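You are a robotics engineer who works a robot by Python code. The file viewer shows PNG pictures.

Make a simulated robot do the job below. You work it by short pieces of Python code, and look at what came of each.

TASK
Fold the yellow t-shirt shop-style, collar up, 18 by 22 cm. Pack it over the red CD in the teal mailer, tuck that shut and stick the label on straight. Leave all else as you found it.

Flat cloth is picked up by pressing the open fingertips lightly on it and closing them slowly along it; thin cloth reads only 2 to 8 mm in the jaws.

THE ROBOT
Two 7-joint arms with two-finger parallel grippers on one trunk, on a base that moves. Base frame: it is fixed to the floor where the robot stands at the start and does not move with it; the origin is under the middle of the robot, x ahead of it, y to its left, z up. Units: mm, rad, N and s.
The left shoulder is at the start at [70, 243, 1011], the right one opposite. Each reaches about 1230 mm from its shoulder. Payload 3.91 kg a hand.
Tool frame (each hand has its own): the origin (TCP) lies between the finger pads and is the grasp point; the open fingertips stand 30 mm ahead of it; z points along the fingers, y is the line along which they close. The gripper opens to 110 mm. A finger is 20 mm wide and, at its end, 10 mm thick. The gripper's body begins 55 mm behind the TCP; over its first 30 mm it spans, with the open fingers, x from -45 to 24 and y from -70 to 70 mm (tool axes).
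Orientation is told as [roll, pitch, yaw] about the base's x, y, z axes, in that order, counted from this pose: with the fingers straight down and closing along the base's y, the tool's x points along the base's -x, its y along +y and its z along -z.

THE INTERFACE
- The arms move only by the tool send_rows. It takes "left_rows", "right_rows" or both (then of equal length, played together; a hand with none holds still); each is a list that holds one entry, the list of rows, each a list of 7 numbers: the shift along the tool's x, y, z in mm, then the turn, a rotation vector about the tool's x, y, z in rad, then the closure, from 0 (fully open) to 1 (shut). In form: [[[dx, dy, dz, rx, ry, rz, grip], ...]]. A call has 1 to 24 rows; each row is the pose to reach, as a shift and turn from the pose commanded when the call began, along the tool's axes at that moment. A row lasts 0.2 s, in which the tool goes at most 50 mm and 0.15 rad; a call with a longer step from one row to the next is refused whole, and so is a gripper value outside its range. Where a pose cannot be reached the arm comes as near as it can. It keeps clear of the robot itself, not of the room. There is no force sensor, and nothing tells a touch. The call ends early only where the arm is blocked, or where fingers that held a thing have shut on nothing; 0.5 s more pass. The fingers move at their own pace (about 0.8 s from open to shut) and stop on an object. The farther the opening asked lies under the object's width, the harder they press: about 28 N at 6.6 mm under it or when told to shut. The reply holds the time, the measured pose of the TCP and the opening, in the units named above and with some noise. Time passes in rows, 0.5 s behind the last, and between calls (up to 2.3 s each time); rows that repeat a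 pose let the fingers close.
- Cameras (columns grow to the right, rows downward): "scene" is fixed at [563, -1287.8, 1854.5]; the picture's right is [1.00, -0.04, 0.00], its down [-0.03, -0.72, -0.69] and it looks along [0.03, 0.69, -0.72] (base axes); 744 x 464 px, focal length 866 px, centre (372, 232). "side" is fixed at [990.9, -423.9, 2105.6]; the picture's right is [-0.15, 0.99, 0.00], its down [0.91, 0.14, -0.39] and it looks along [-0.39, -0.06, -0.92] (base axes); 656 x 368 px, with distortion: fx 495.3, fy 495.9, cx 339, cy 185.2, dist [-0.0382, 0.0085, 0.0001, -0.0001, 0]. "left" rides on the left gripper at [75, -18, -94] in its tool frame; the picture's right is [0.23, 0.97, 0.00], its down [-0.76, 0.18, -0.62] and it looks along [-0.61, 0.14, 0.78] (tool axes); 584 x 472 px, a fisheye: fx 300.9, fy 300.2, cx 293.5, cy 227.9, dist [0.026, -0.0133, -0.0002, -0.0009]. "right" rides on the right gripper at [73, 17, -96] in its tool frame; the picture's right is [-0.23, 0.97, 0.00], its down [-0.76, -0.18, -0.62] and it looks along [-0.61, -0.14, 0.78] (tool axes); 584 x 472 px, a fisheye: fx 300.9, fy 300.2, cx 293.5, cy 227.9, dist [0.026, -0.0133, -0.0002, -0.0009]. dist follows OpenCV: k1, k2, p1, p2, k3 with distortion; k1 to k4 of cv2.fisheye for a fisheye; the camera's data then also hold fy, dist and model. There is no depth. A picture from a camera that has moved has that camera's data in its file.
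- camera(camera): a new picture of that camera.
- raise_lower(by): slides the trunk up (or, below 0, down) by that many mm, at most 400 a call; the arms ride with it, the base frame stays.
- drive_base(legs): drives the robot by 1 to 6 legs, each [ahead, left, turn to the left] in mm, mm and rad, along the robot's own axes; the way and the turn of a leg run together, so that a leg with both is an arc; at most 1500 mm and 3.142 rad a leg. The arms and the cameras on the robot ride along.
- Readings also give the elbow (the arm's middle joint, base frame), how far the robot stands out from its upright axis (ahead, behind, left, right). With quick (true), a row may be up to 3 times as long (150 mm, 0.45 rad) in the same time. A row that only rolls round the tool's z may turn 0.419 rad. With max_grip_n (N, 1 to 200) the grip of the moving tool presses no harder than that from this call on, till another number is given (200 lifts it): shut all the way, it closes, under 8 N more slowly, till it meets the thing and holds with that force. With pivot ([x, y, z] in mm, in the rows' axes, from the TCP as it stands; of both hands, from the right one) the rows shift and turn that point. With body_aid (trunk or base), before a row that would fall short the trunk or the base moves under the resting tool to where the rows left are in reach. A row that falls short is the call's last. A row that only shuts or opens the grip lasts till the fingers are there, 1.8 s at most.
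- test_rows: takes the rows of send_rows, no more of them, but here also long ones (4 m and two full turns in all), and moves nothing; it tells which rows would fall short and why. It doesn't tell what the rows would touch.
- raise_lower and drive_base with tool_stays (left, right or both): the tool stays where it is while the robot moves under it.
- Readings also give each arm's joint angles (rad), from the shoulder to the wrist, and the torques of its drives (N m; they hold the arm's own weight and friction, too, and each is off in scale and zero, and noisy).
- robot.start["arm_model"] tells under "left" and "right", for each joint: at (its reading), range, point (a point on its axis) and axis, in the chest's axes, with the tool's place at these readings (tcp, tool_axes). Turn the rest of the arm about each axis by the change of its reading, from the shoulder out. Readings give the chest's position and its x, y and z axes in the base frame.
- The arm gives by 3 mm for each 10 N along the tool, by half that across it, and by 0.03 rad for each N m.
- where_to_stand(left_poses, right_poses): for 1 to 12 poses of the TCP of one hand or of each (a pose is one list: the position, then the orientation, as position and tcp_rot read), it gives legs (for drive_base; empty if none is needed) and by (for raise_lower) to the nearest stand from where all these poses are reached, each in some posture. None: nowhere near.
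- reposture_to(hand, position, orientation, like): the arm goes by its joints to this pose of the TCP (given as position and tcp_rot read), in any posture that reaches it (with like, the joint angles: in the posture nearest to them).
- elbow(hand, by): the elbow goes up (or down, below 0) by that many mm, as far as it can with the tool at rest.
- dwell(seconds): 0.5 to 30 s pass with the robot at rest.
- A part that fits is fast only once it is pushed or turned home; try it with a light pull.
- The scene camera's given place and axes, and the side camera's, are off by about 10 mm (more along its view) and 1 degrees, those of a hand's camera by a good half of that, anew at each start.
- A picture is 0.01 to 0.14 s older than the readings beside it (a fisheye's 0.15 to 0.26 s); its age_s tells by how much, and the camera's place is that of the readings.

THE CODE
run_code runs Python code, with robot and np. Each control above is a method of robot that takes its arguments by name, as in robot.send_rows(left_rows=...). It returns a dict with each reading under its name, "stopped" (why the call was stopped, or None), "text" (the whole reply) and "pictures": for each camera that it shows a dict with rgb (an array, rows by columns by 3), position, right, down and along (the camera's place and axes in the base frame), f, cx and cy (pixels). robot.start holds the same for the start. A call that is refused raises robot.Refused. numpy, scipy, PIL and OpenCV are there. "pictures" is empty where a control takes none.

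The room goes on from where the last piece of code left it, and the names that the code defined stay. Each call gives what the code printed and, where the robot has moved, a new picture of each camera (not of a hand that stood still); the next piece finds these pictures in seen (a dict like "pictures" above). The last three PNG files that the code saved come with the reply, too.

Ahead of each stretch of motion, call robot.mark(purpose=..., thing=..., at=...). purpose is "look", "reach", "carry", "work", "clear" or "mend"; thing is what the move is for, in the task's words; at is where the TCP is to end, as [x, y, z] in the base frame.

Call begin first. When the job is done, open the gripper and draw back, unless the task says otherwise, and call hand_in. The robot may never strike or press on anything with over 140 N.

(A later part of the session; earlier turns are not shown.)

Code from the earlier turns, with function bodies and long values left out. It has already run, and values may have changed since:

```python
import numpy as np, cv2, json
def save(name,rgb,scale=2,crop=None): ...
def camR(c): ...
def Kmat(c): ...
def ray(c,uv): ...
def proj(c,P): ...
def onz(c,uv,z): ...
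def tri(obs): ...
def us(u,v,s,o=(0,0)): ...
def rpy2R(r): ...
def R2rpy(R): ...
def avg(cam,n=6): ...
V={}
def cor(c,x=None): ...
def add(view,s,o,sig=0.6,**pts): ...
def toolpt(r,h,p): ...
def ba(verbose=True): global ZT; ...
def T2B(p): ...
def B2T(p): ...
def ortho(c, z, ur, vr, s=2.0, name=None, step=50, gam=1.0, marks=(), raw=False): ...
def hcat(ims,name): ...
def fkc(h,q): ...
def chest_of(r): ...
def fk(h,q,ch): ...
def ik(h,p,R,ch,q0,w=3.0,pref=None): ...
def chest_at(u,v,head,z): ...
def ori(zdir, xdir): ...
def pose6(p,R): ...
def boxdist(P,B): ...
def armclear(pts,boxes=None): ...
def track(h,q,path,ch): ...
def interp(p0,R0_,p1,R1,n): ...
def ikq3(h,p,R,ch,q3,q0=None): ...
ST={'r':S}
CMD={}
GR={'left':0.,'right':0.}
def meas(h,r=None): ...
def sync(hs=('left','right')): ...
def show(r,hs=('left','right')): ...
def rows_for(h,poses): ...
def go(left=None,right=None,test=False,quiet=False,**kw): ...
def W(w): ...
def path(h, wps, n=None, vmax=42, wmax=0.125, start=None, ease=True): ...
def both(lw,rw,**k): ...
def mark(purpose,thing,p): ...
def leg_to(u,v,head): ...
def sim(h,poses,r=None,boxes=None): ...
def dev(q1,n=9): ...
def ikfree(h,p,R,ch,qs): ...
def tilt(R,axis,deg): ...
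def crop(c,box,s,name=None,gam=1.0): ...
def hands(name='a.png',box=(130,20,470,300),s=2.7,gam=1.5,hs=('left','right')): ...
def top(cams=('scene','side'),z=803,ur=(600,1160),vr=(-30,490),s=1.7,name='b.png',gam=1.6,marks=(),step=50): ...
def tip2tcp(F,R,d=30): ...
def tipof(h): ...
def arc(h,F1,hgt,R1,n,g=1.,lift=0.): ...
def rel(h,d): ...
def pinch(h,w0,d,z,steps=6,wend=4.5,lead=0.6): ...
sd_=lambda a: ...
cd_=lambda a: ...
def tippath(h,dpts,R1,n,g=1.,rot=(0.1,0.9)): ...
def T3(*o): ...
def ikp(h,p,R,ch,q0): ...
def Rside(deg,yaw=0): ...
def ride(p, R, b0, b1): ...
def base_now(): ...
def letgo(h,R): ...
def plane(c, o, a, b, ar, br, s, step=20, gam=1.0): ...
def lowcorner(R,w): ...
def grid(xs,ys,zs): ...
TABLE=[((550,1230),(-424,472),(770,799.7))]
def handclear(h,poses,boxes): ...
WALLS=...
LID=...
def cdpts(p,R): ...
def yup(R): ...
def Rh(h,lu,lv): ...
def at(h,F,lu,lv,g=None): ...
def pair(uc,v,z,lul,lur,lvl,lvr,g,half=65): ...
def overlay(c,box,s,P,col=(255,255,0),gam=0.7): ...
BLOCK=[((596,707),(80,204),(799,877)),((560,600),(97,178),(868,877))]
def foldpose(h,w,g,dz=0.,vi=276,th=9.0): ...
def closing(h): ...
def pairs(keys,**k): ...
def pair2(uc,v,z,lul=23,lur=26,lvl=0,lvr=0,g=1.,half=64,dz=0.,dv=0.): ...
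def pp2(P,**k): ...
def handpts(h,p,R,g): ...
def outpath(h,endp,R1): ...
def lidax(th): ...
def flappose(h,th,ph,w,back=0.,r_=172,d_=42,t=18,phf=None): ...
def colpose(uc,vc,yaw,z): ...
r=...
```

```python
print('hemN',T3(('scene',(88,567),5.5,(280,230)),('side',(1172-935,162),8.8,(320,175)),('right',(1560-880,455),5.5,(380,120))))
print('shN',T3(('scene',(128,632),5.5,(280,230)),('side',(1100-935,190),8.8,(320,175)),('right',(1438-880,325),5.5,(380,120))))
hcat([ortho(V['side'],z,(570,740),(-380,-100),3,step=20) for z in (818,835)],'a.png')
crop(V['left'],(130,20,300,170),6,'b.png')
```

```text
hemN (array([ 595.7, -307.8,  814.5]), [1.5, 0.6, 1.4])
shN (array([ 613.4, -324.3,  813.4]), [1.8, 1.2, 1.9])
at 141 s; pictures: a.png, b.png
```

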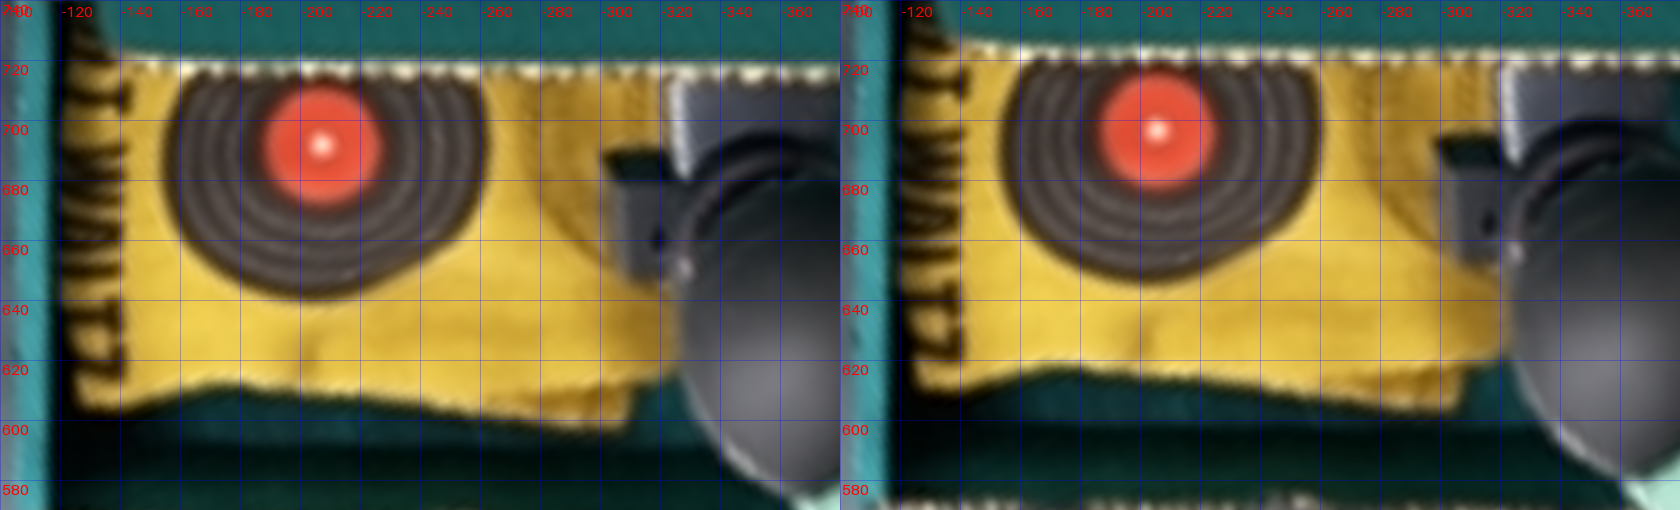

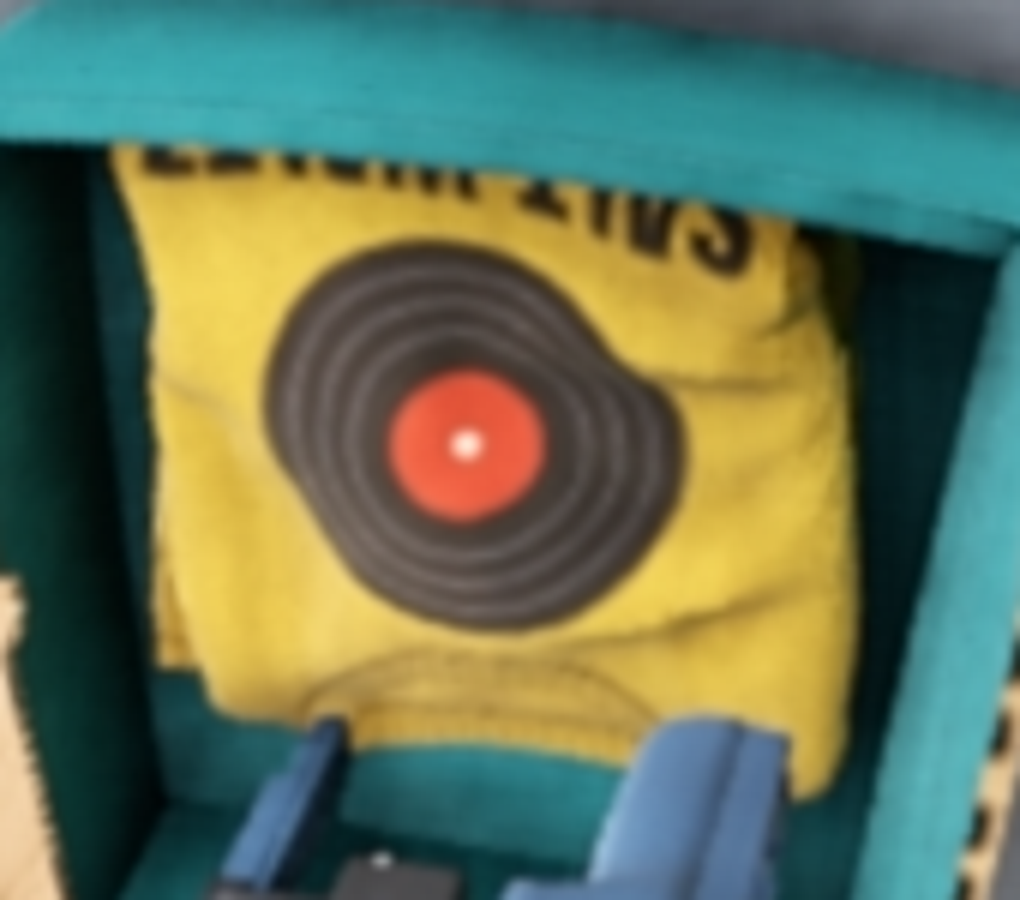

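```python
import time; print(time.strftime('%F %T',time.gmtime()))
def fpose(N,F):
    N=np.array(N,float);F=np.array(F,float); a=(F-N)/np.linalg.norm(F-N); z=np.array([0,0,-1.]); z-=a*(a@z); z/=np.linalg.norm(z)
    R=ori(z,np.cross(-a,z)); return ((N+F)/2-30*z,R,W(min(110,np.linalg.norm(F-N)-10)))
P0=fpose((601.5,-297.5,813),(716,-329,809))
print(P0[0],110*(1-P0[2]),B2T(P0[1].T))
pr=path('right',[colpose(700,-330,2,826),fpose((622,-312,842),(733,-329,840)),fpose((603,-298.5,834),(717,-329,830)),P0],vmax=22)
print(len(pr),handclear('right',pr,list(WALLS)+[LID]))
print(go(right=pr,test=True))
```

```text
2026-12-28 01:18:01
[ 659.7 -313.5  841. ] 108.8212943878327 [[-0.3 -1.   0. ]
 [-1.   0.3  0. ]
 [-0.   0.  -1. ]]
Traceback (most recent call last):
  File "code73", line 8, in <module>
    print(len(pr),handclear('right',pr,list(WALLS)+[LID]))
                  ~~~~~~~~~^^^^^^^^^^^^^^^^^^^^^^^^^^^^^^
  File "code43", line 10, in handclear
    def handclear(h,poses,boxes): return [int(min(boxdist(handpts(h,*P),B).min() for B in boxes)) for P in poses]
                                              ~~~^^^^^^^^^^^^^^^^^^^^^^^^^^^^^^^^^^^^^^^^^^^^^^^
  File "code43", line 10, in <genexpr>
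    def handclear(h,poses,boxes): return [int(min(boxdist(handpts(h,*P),B).min() for B in boxes)) for P in poses]
                                                  ~~~~~~~^^^^^^^^^^^^^^^^^
  File "code7", line 4, in boxdist
    lo=np.array([b[0] for b in B]);hi=np.array([b[1] for b in B]); return np.linalg.norm(np.maximum(0,np.maximum(lo-P,P-hi)),axis=-1)
                                                                                                                 ~~^~
ValueError: operands could not be broadcast together with shapes (4,2) (179,3)
at 141 s; pictures: none, as the robot has not moved
```

```python
print(WALLS,LID,BLOCK,TABLE)
print(len(pr),handclear('right',pr,[WALLS]),handclear('right',pr,[LID]))
print(go(right=pr,test=True))
```

```text
[((582, 812), (-384, -374), (799, 873)), ((582, 812), (-116, -106), (799, 873)), ((582, 587), (-384, -106), (799, 873)), ((808, 813), (-384, -106), (799, 875))] [((808, 814), (-372, -117), (799, 1102)), ((808, 814), (-436, -52), (950, 1075)), ((808, 814), (-415, -73), (880, 1092)), ((808, 814), (-367, -121), (1090, 1163))] [((596, 707), (80, 204), (799, 877)), ((560, 600), (97, 178), (868, 877))] [((550, 1230), (-424, 472), (770, 799.7))]
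Traceback (most recent call last):
  File "code74", line 2, in <module>
    print(len(pr),handclear('right',pr,[WALLS]),handclear('right',pr,[LID]))
                  ~~~~~~~~~^^^^^^^^^^^^^^^^^^^^
  File "code43", line 10, in handclear
    def handclear(h,poses,boxes): return [int(min(boxdist(handpts(h,*P),B).min() for B in boxes)) for P in poses]
                                              ~~~^^^^^^^^^^^^^^^^^^^^^^^^^^^^^^^^^^^^^^^^^^^^^^^
  File "code43", line 10, in <genexpr>
    def handclear(h,poses,boxes): return [int(min(boxdist(handpts(h,*P),B).min() for B in boxes)) for P in poses]
                                                  ~~~~~~~^^^^^^^^^^^^^^^^^
  File "code7", line 4, in boxdist
    lo=np.array([b[0] for b in B]);hi=np.array([b[1] for b in B]); return np.linalg.norm(np.maximum(0,np.maximum(lo-P,P-hi)),axis=-1)
                                                                                                                 ~~^~
ValueError: operands could not be broadcast together with shapes (4,2) (179,3)
at 141 s; pictures: none, as the robot has not moved
```

```python
cl=handclear('right',pr,WALLS); print(len(pr),cl,handclear('right',pr,LID))
t=go(right=pr,test=True); print(t)
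if min(cl)>=1 and 'every row' in t.lower():
    mark('reach','yellow t-shirt',P0[0])
    r=go(right=pr)
    for c in ['scene','left','right','side']: V[c],_=avg(c,5)
    crop(V['scene'],(250,250,450,400),6,'a.png')
    ortho(V['left'],815,(560,840),(-410,-80),3,step=20,name='b.png')
    crop(V['right'],(100,80,584,330),3.5,'c.png',gam=.8)
```

```text
6 [29, 33, 29, 9, 4, 4] [44, 47, 60, 74, 77, 77]
every row is in reach
right p [ 659.9 -314.2  841.1] d [ 0.2 -0.6  0.1] da 0.3 w 106.0 q [1.08, 1.01, -1.78, 1.85, 1.13, -1.07, -0.33] elb [ 392. -653. 1294.] clr 98 tq [26.39, 11.54, 21.17, 2.99, -0.28, -0.22, 0.18]
t 142.7
at 143 s; pictures: scene, right, side, a.png, b.png, c.png
```

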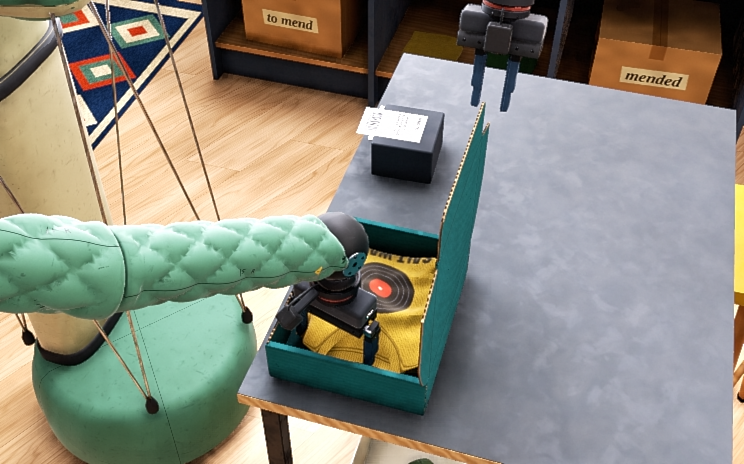

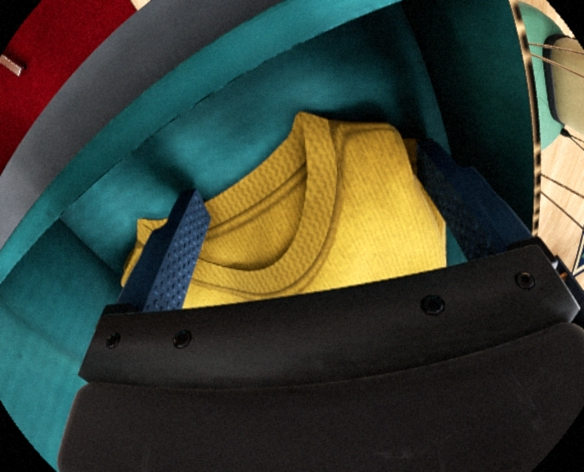

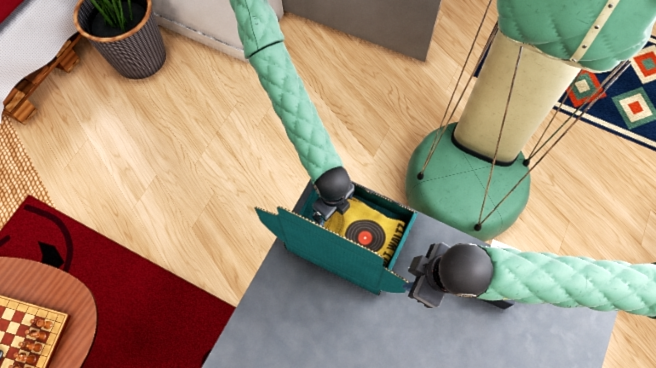

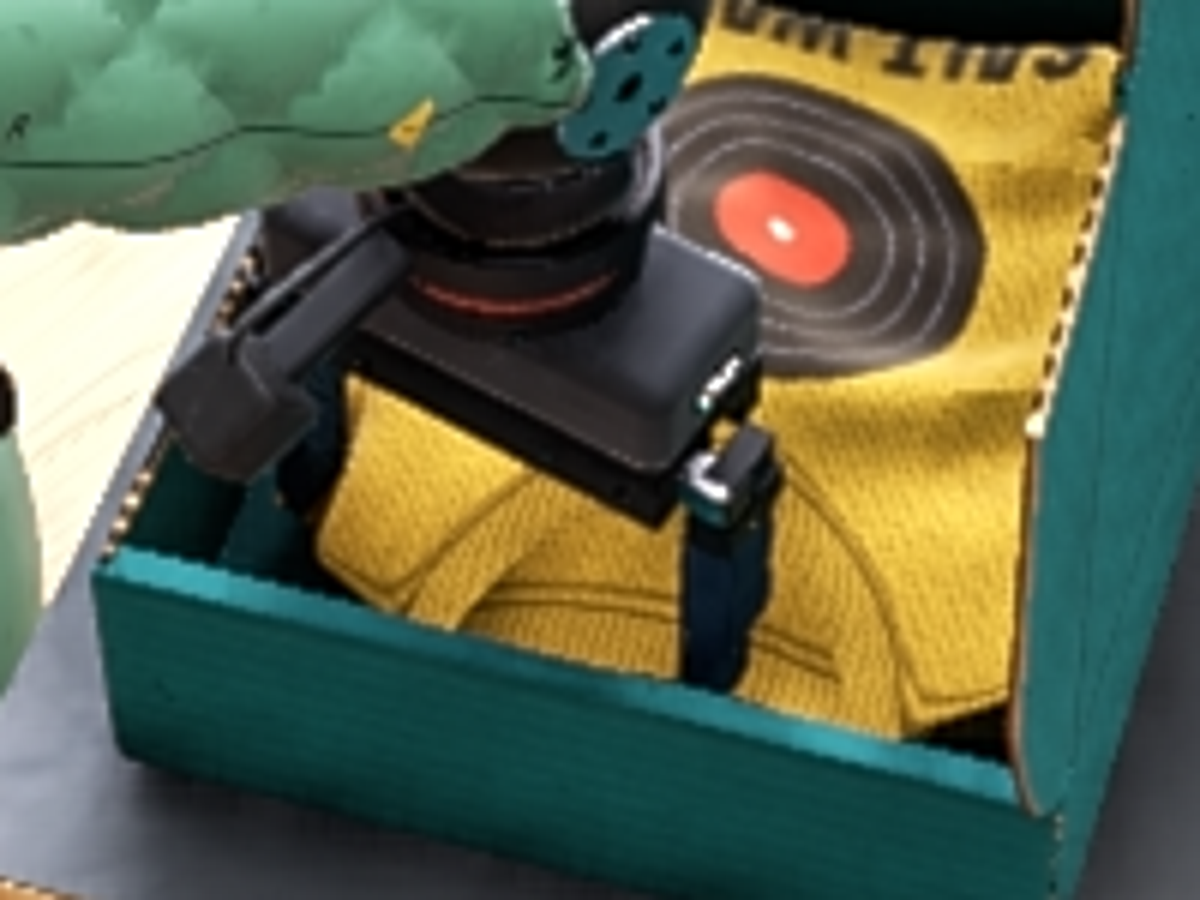

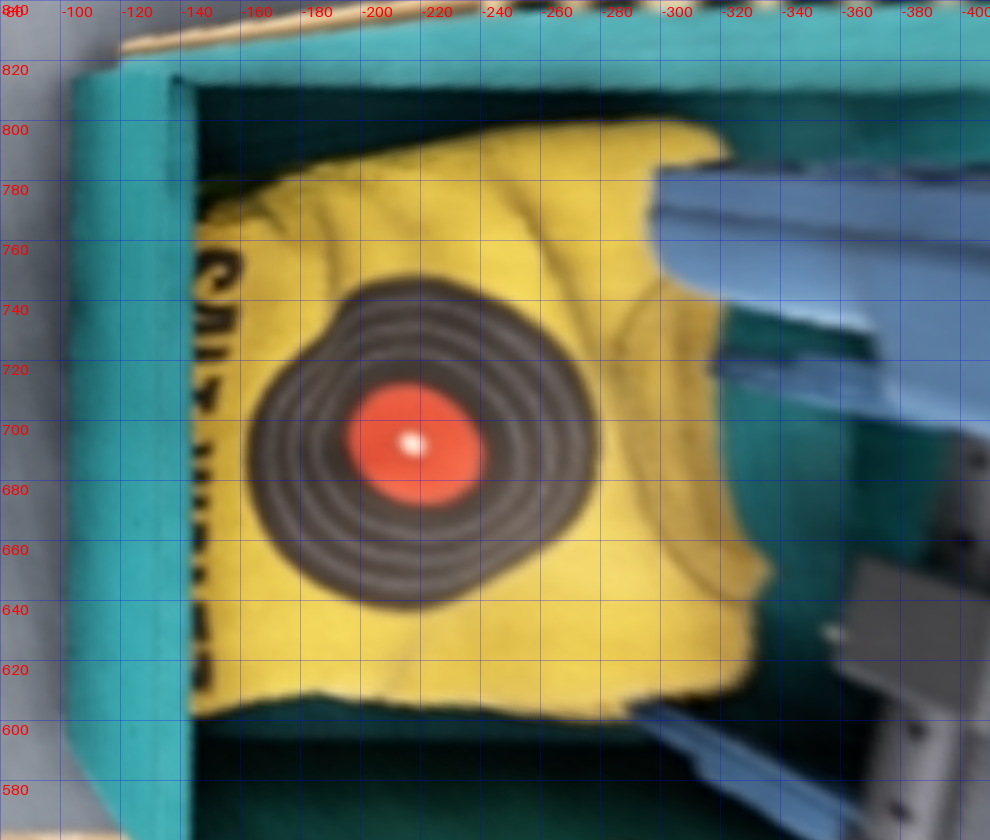

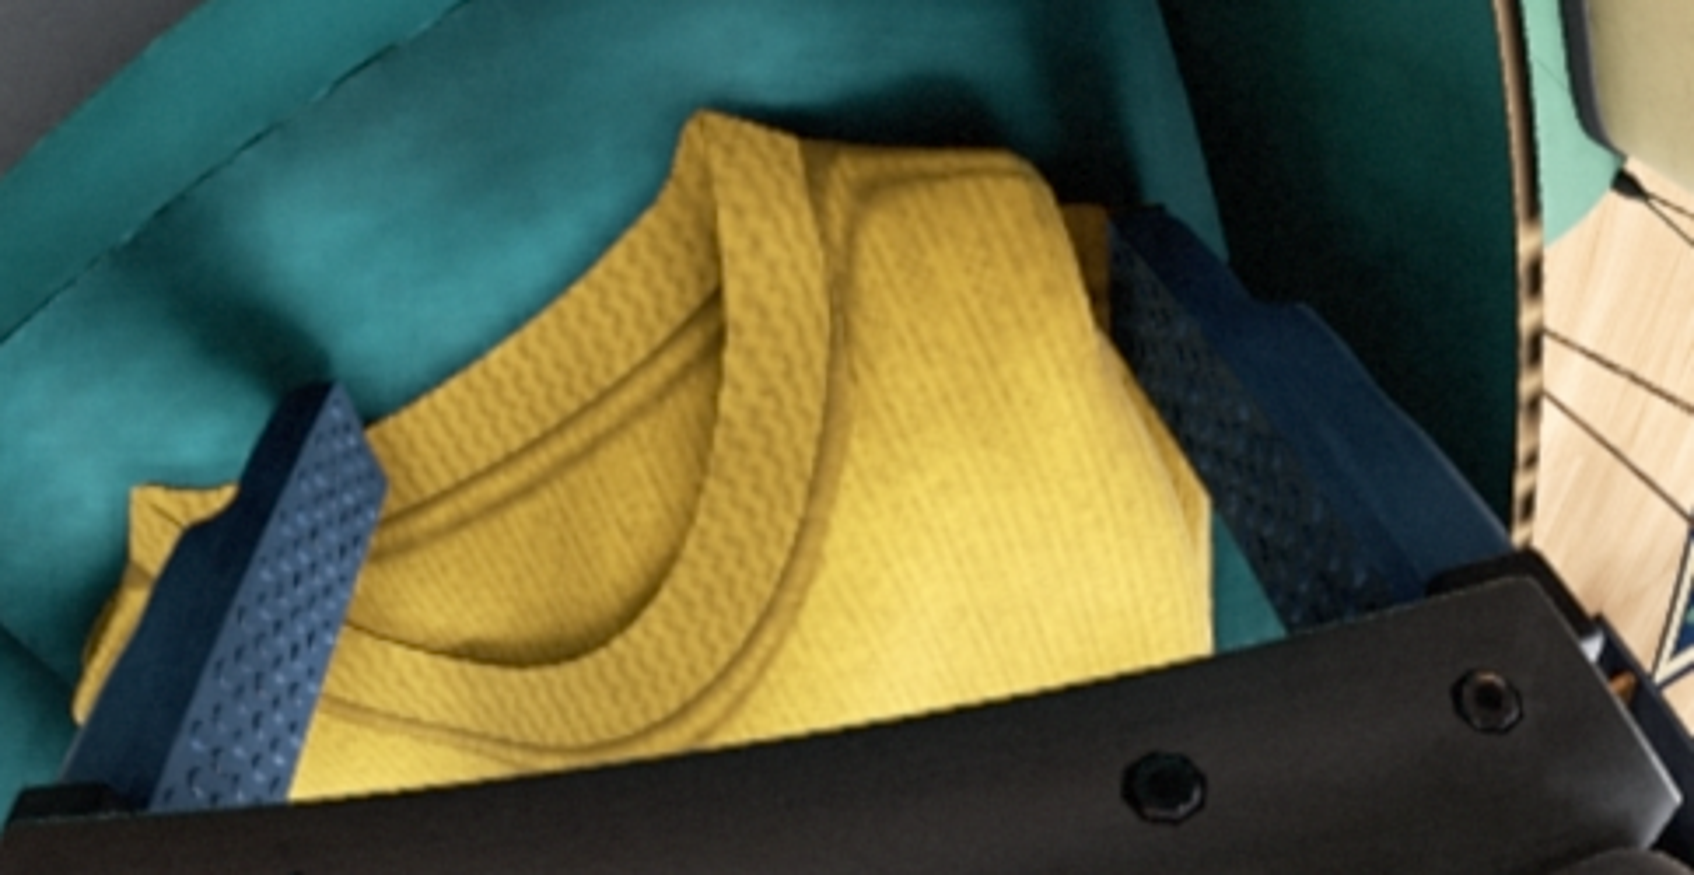

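```python
mark('work','yellow t-shirt',P0[0]+[0,0,-5])
def fp2(N,F,w): p,R,g=fpose(N,F); return (p,R,W(w))
g0=GR['right']
Q=[fpose((602,-297.3,z+3.6),(716,-328.3,z)) for z in (806,804.3)]
r=go(right=[(p,R,g0) for p,R,g in Q])
V['right'],_=avg('right',5)
crop(V['right'],(100,80,584,330),3.5,'c.png',gam=.7)
```

```text
right p [ 660.4 -313.6  836.7] d [ 0.5 -0.5  0.6] da 0.1 w 106.3 q [1.08, 1.0, -1.78, 1.84, 1.12, -1.07, -0.33] elb [ 394. -651. 1292.] clr 98 tq [26.8, 10.52, 18.97, 2.31, -0.12, -0.33, 0.24]
t 143.5
at 144 s; pictures: scene, right, side, c.png
```

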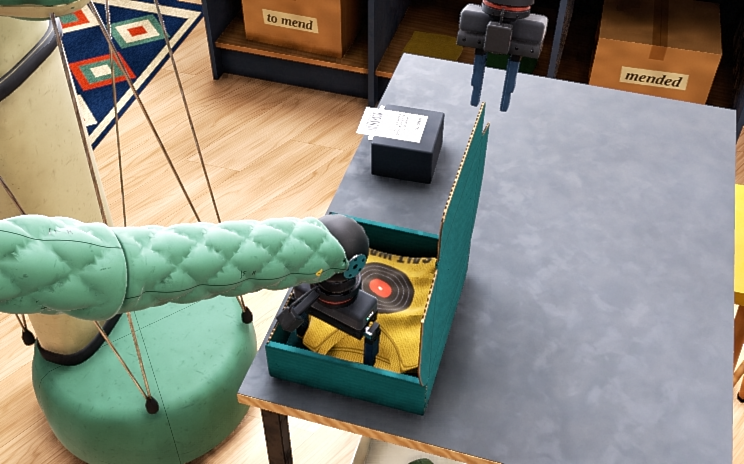

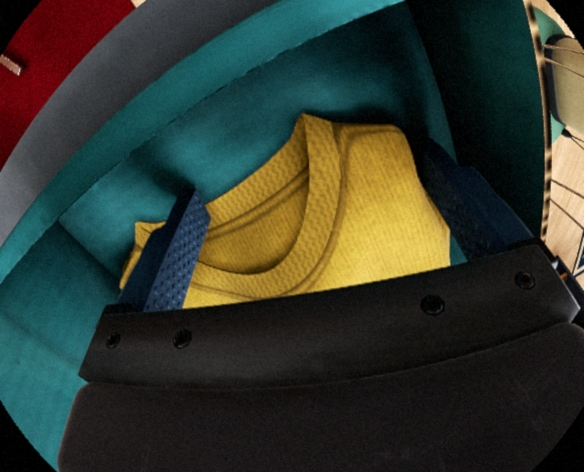

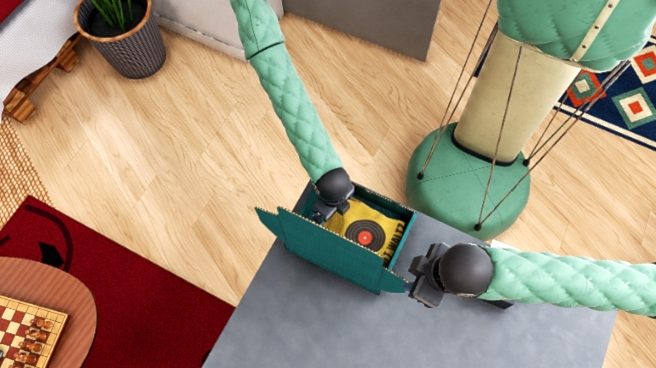

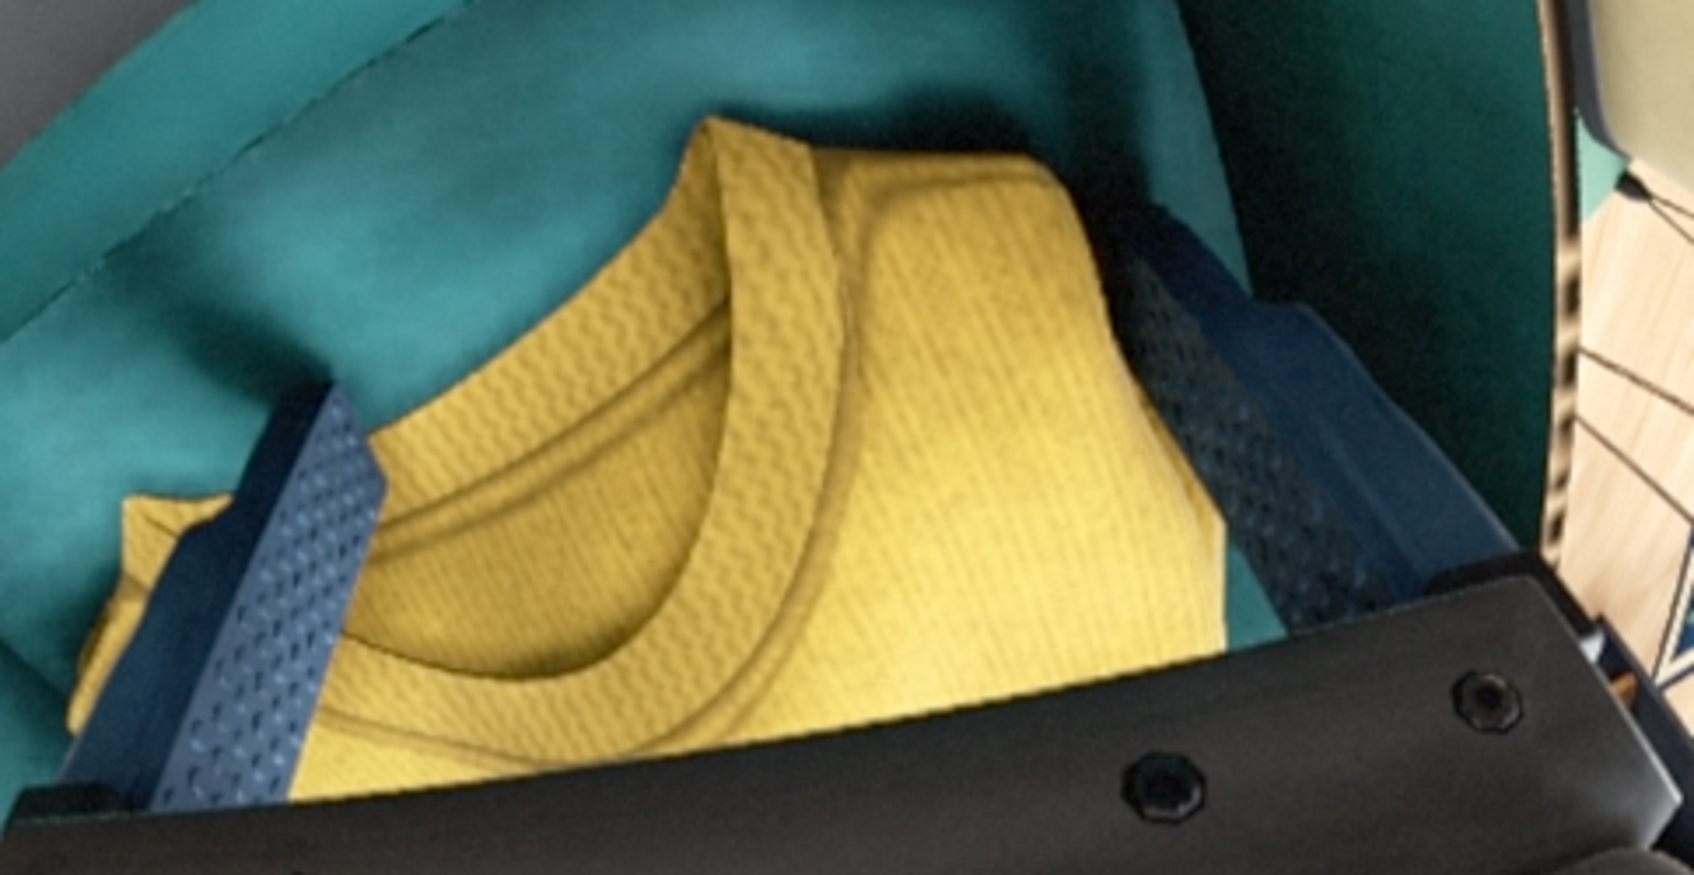

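```python
p,R,g=fpose((602,-297.3,807.4),(716,-328.3,803.8))
r=go(right=[(p,R,W(w)) for w in (103,99.5,96,93)])
for c in ['scene','left','right']: V[c],_=avg(c,5)
crop(V['right'],(100,80,584,330),3.5,'c.png',gam=.7)
ortho(V['left'],815,(560,840),(-410,-80),3,step=20,name='b.png')
```

```text
right p [ 660.2 -313.4  836.6] d [ 0.3 -0.4  1. ] da 0.2 w 92.7 q [1.1, 1.0, -1.8, 1.84, 1.13, -1.06, -0.33] elb [ 396. -652. 1295.] clr 97 tq [24.81, 10.67, 19.57, 3.33, -0.34, -0.31, 0.08]
t 145.8
at 146 s; pictures: scene, right, side, c.png, b.png
```

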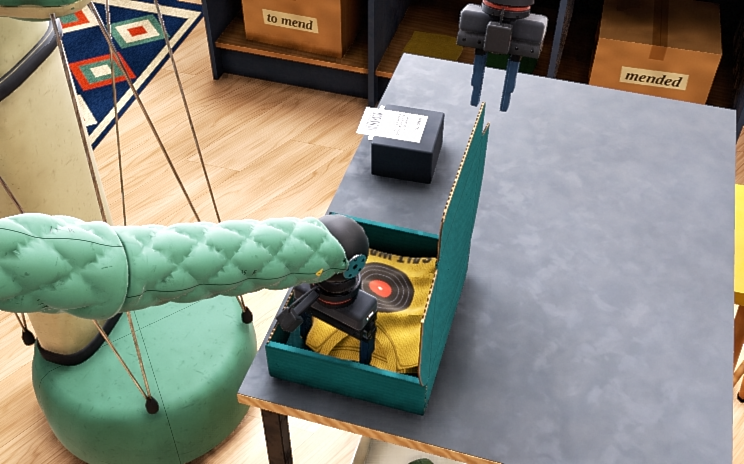

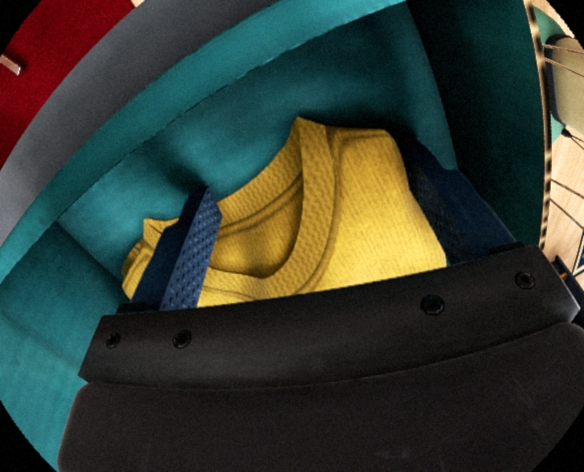

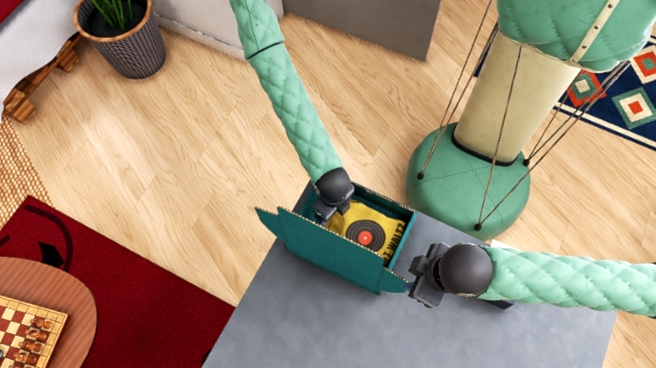

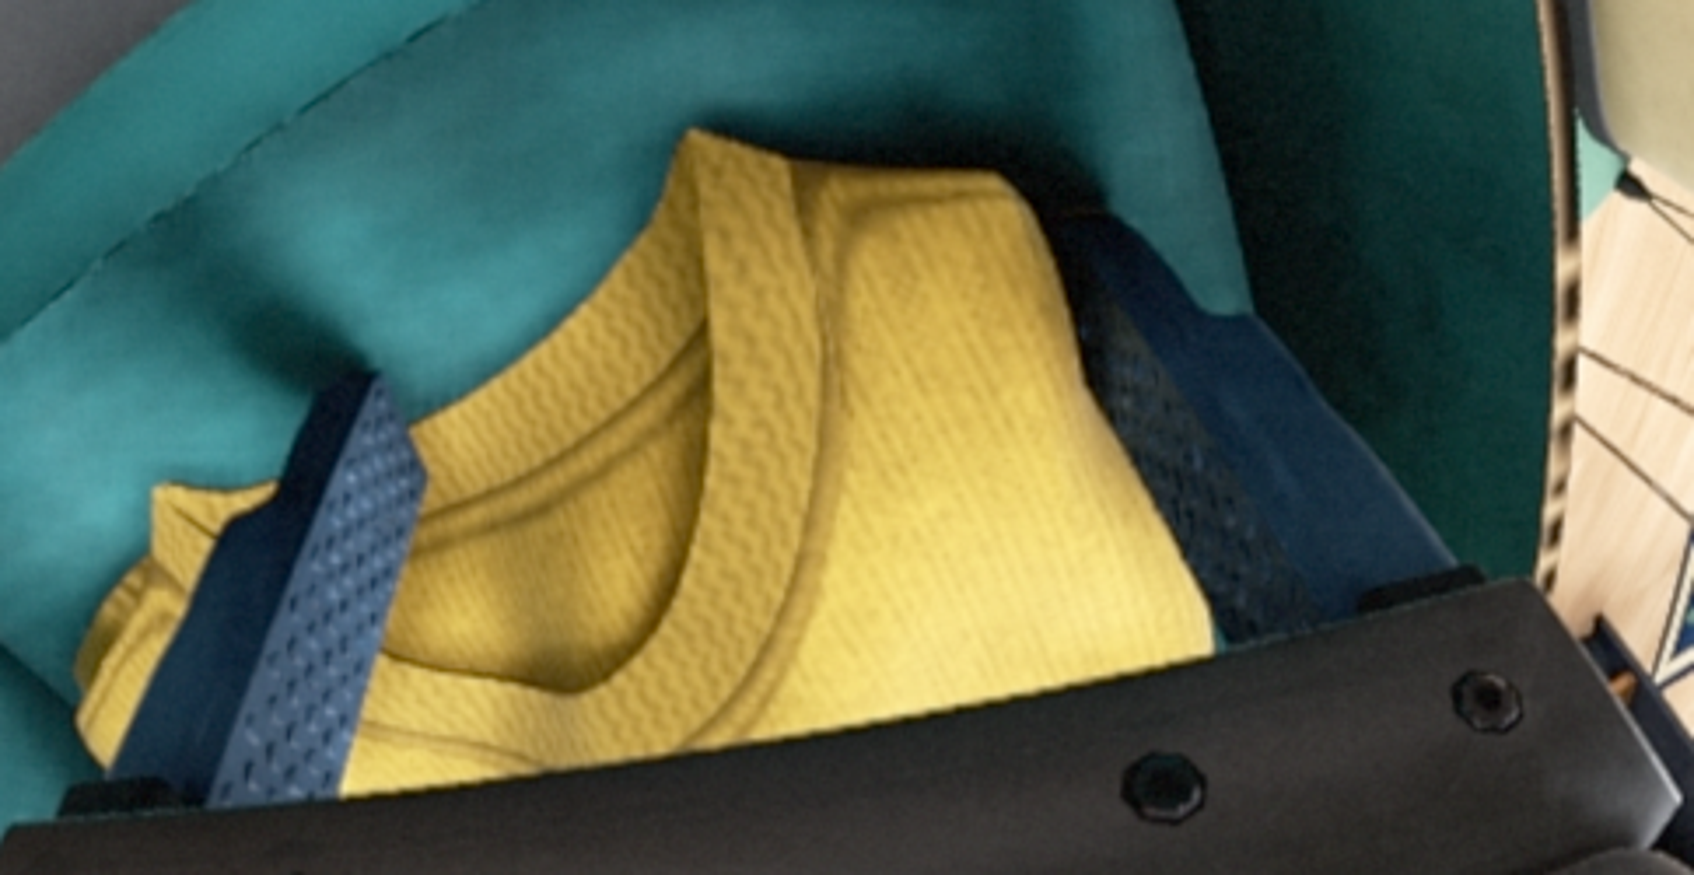

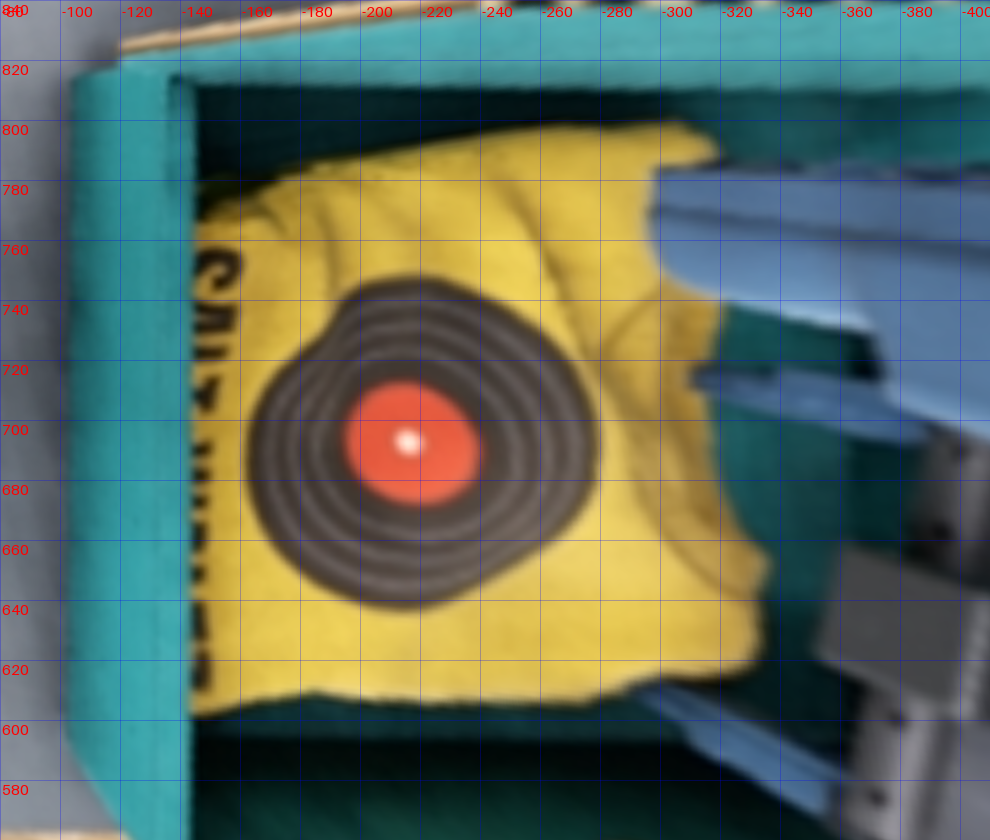

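```python
A=np.array([(608.5,-299,807.2),(709.5,-326.5,804.0)]);Bq=np.array([(613.5,-300.5,807.0),(700,-335,804.1)])
Q=[fpose(*(A+(Bq-A)*s)) for s in (.33,.67,1)]
r=go(right=Q)
for c in ['scene','left','right']: V[c],_=avg(c,5)
crop(V['right'],(100,80,584,330),3.5,'c.png',gam=.7)
ortho(V['left'],815,(560,840),(-410,-80),3,step=20,name='b.png')
crop(V['scene'],(250,220,470,400),6,'a.png')
```

```text
right p [ 657.8 -317.9  836.6] d [0.2 0.2 1.1] da 0.2 w 81.7 q [1.08, 1.02, -1.78, 1.84, 1.13, -1.06, -0.22] elb [ 390. -655. 1293.] clr 101 tq [25.08, 11.1, 18.36, 2.21, -0.26, -0.61, 0.27]
t 147.0
at 147 s; pictures: scene, right, side, c.png, b.png, a.png
```

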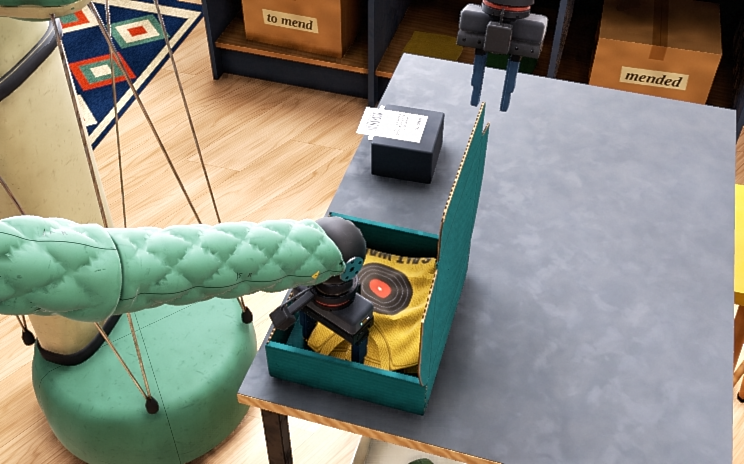

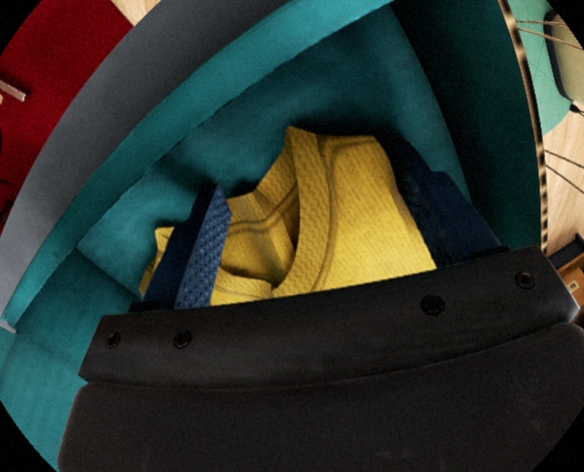

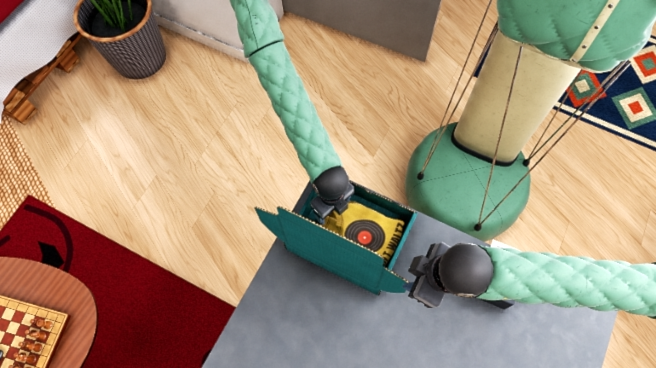

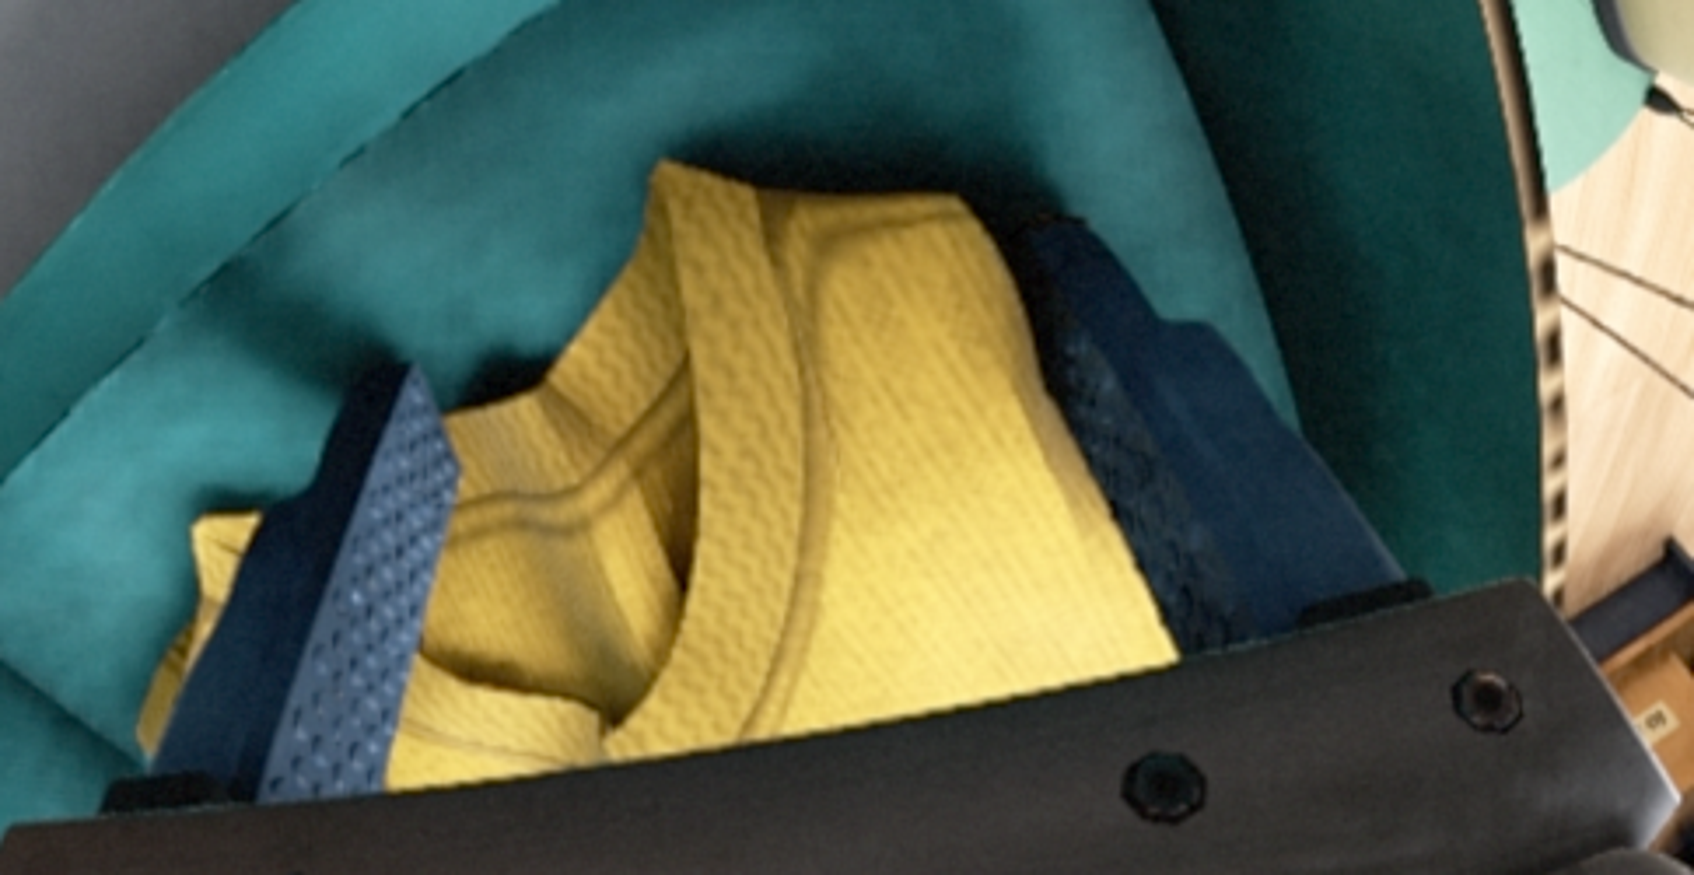

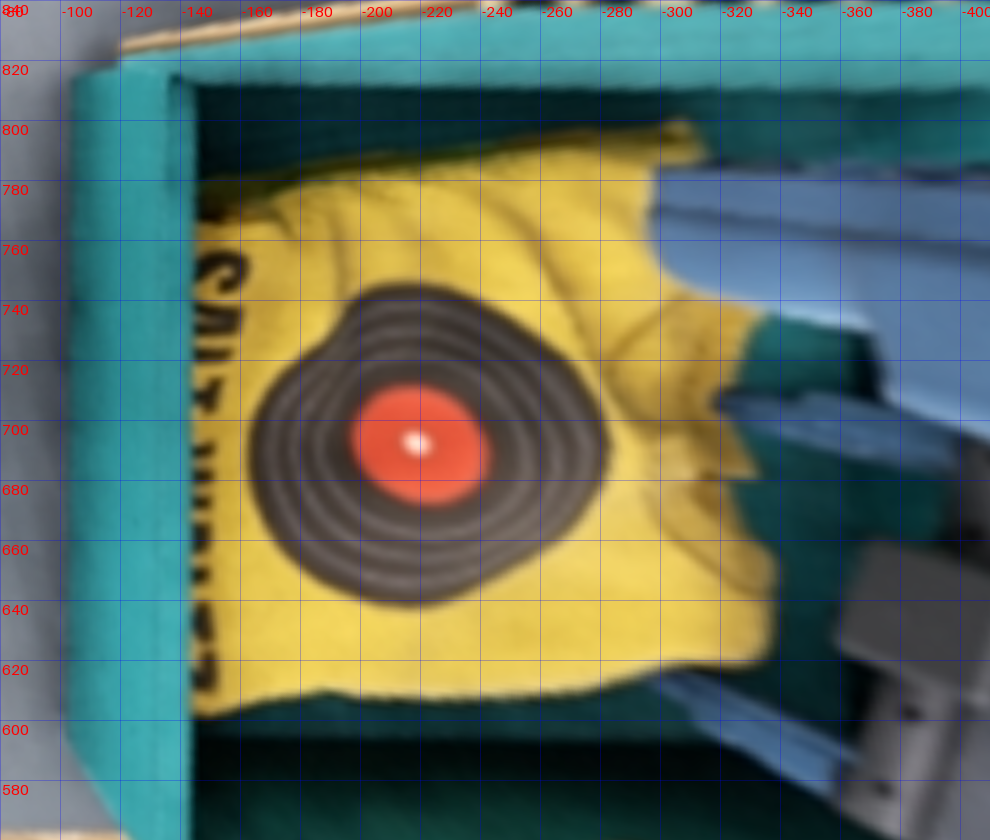

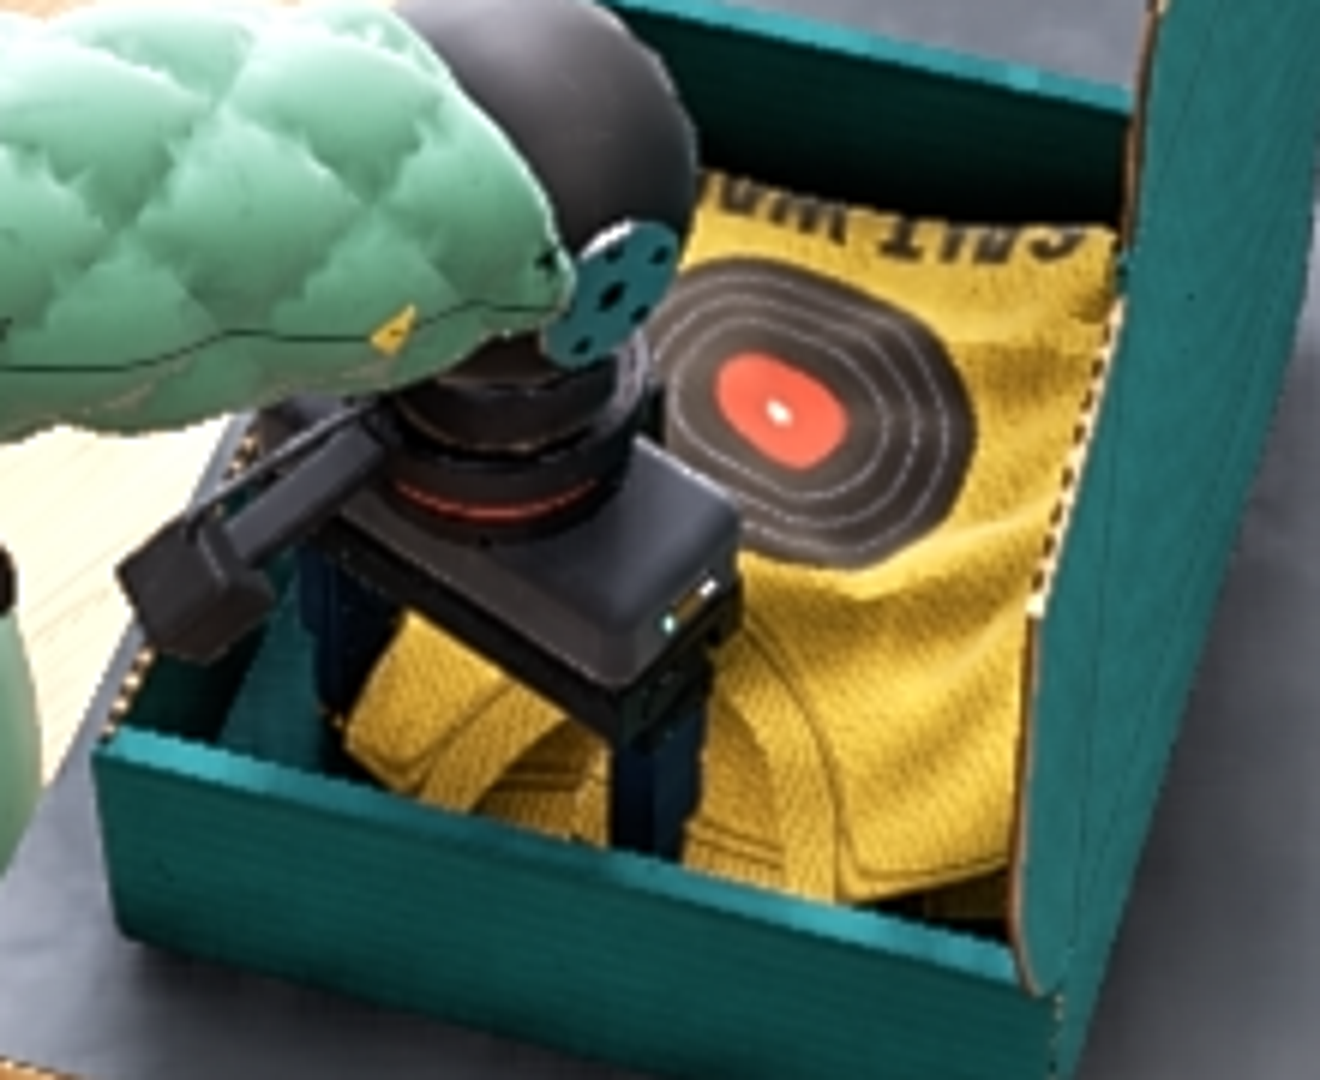

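```python
p,R,g=CMD['right'][0],CMD['right'][1],GR['right']
mark('clear','yellow t-shirt',p+[20,0,90])
r=go(right=[(p+[0,0,6],R,g),(p+[-1,0,22],R,g),(p+[0,0,50],R,g),(p+[10,-2,78],tilt(R,[0,0,1],5),g),(p+[18,-4,92],tilt(R,[0,0,1],9),g)])
for c in ['scene','left','right','side']: V[c],_=avg(c,5)
crop(V['right'],(100,60,500,330),3.5,'c.png',gam=.8)
ortho(V['left'],815,(560,840),(-410,-80),3,step=20,name='b.png')
crop(V['scene'],(250,220,470,400),6,'a.png')
```

```text
right p [ 675.5 -322.5  928.1] d [-0.1 -0.4  0.6] da 0.2 w 81.7 q [1.19, 1.07, -1.76, 1.93, 1.21, -1.17, -0.4] elb [ 382. -672. 1336.] clr 84 tq [26.58, 9.4, 21.94, 3.77, -0.29, -0.28, 0.18]
t 148.4
at 148 s; pictures: scene, right, side, c.png, b.png, a.png
```

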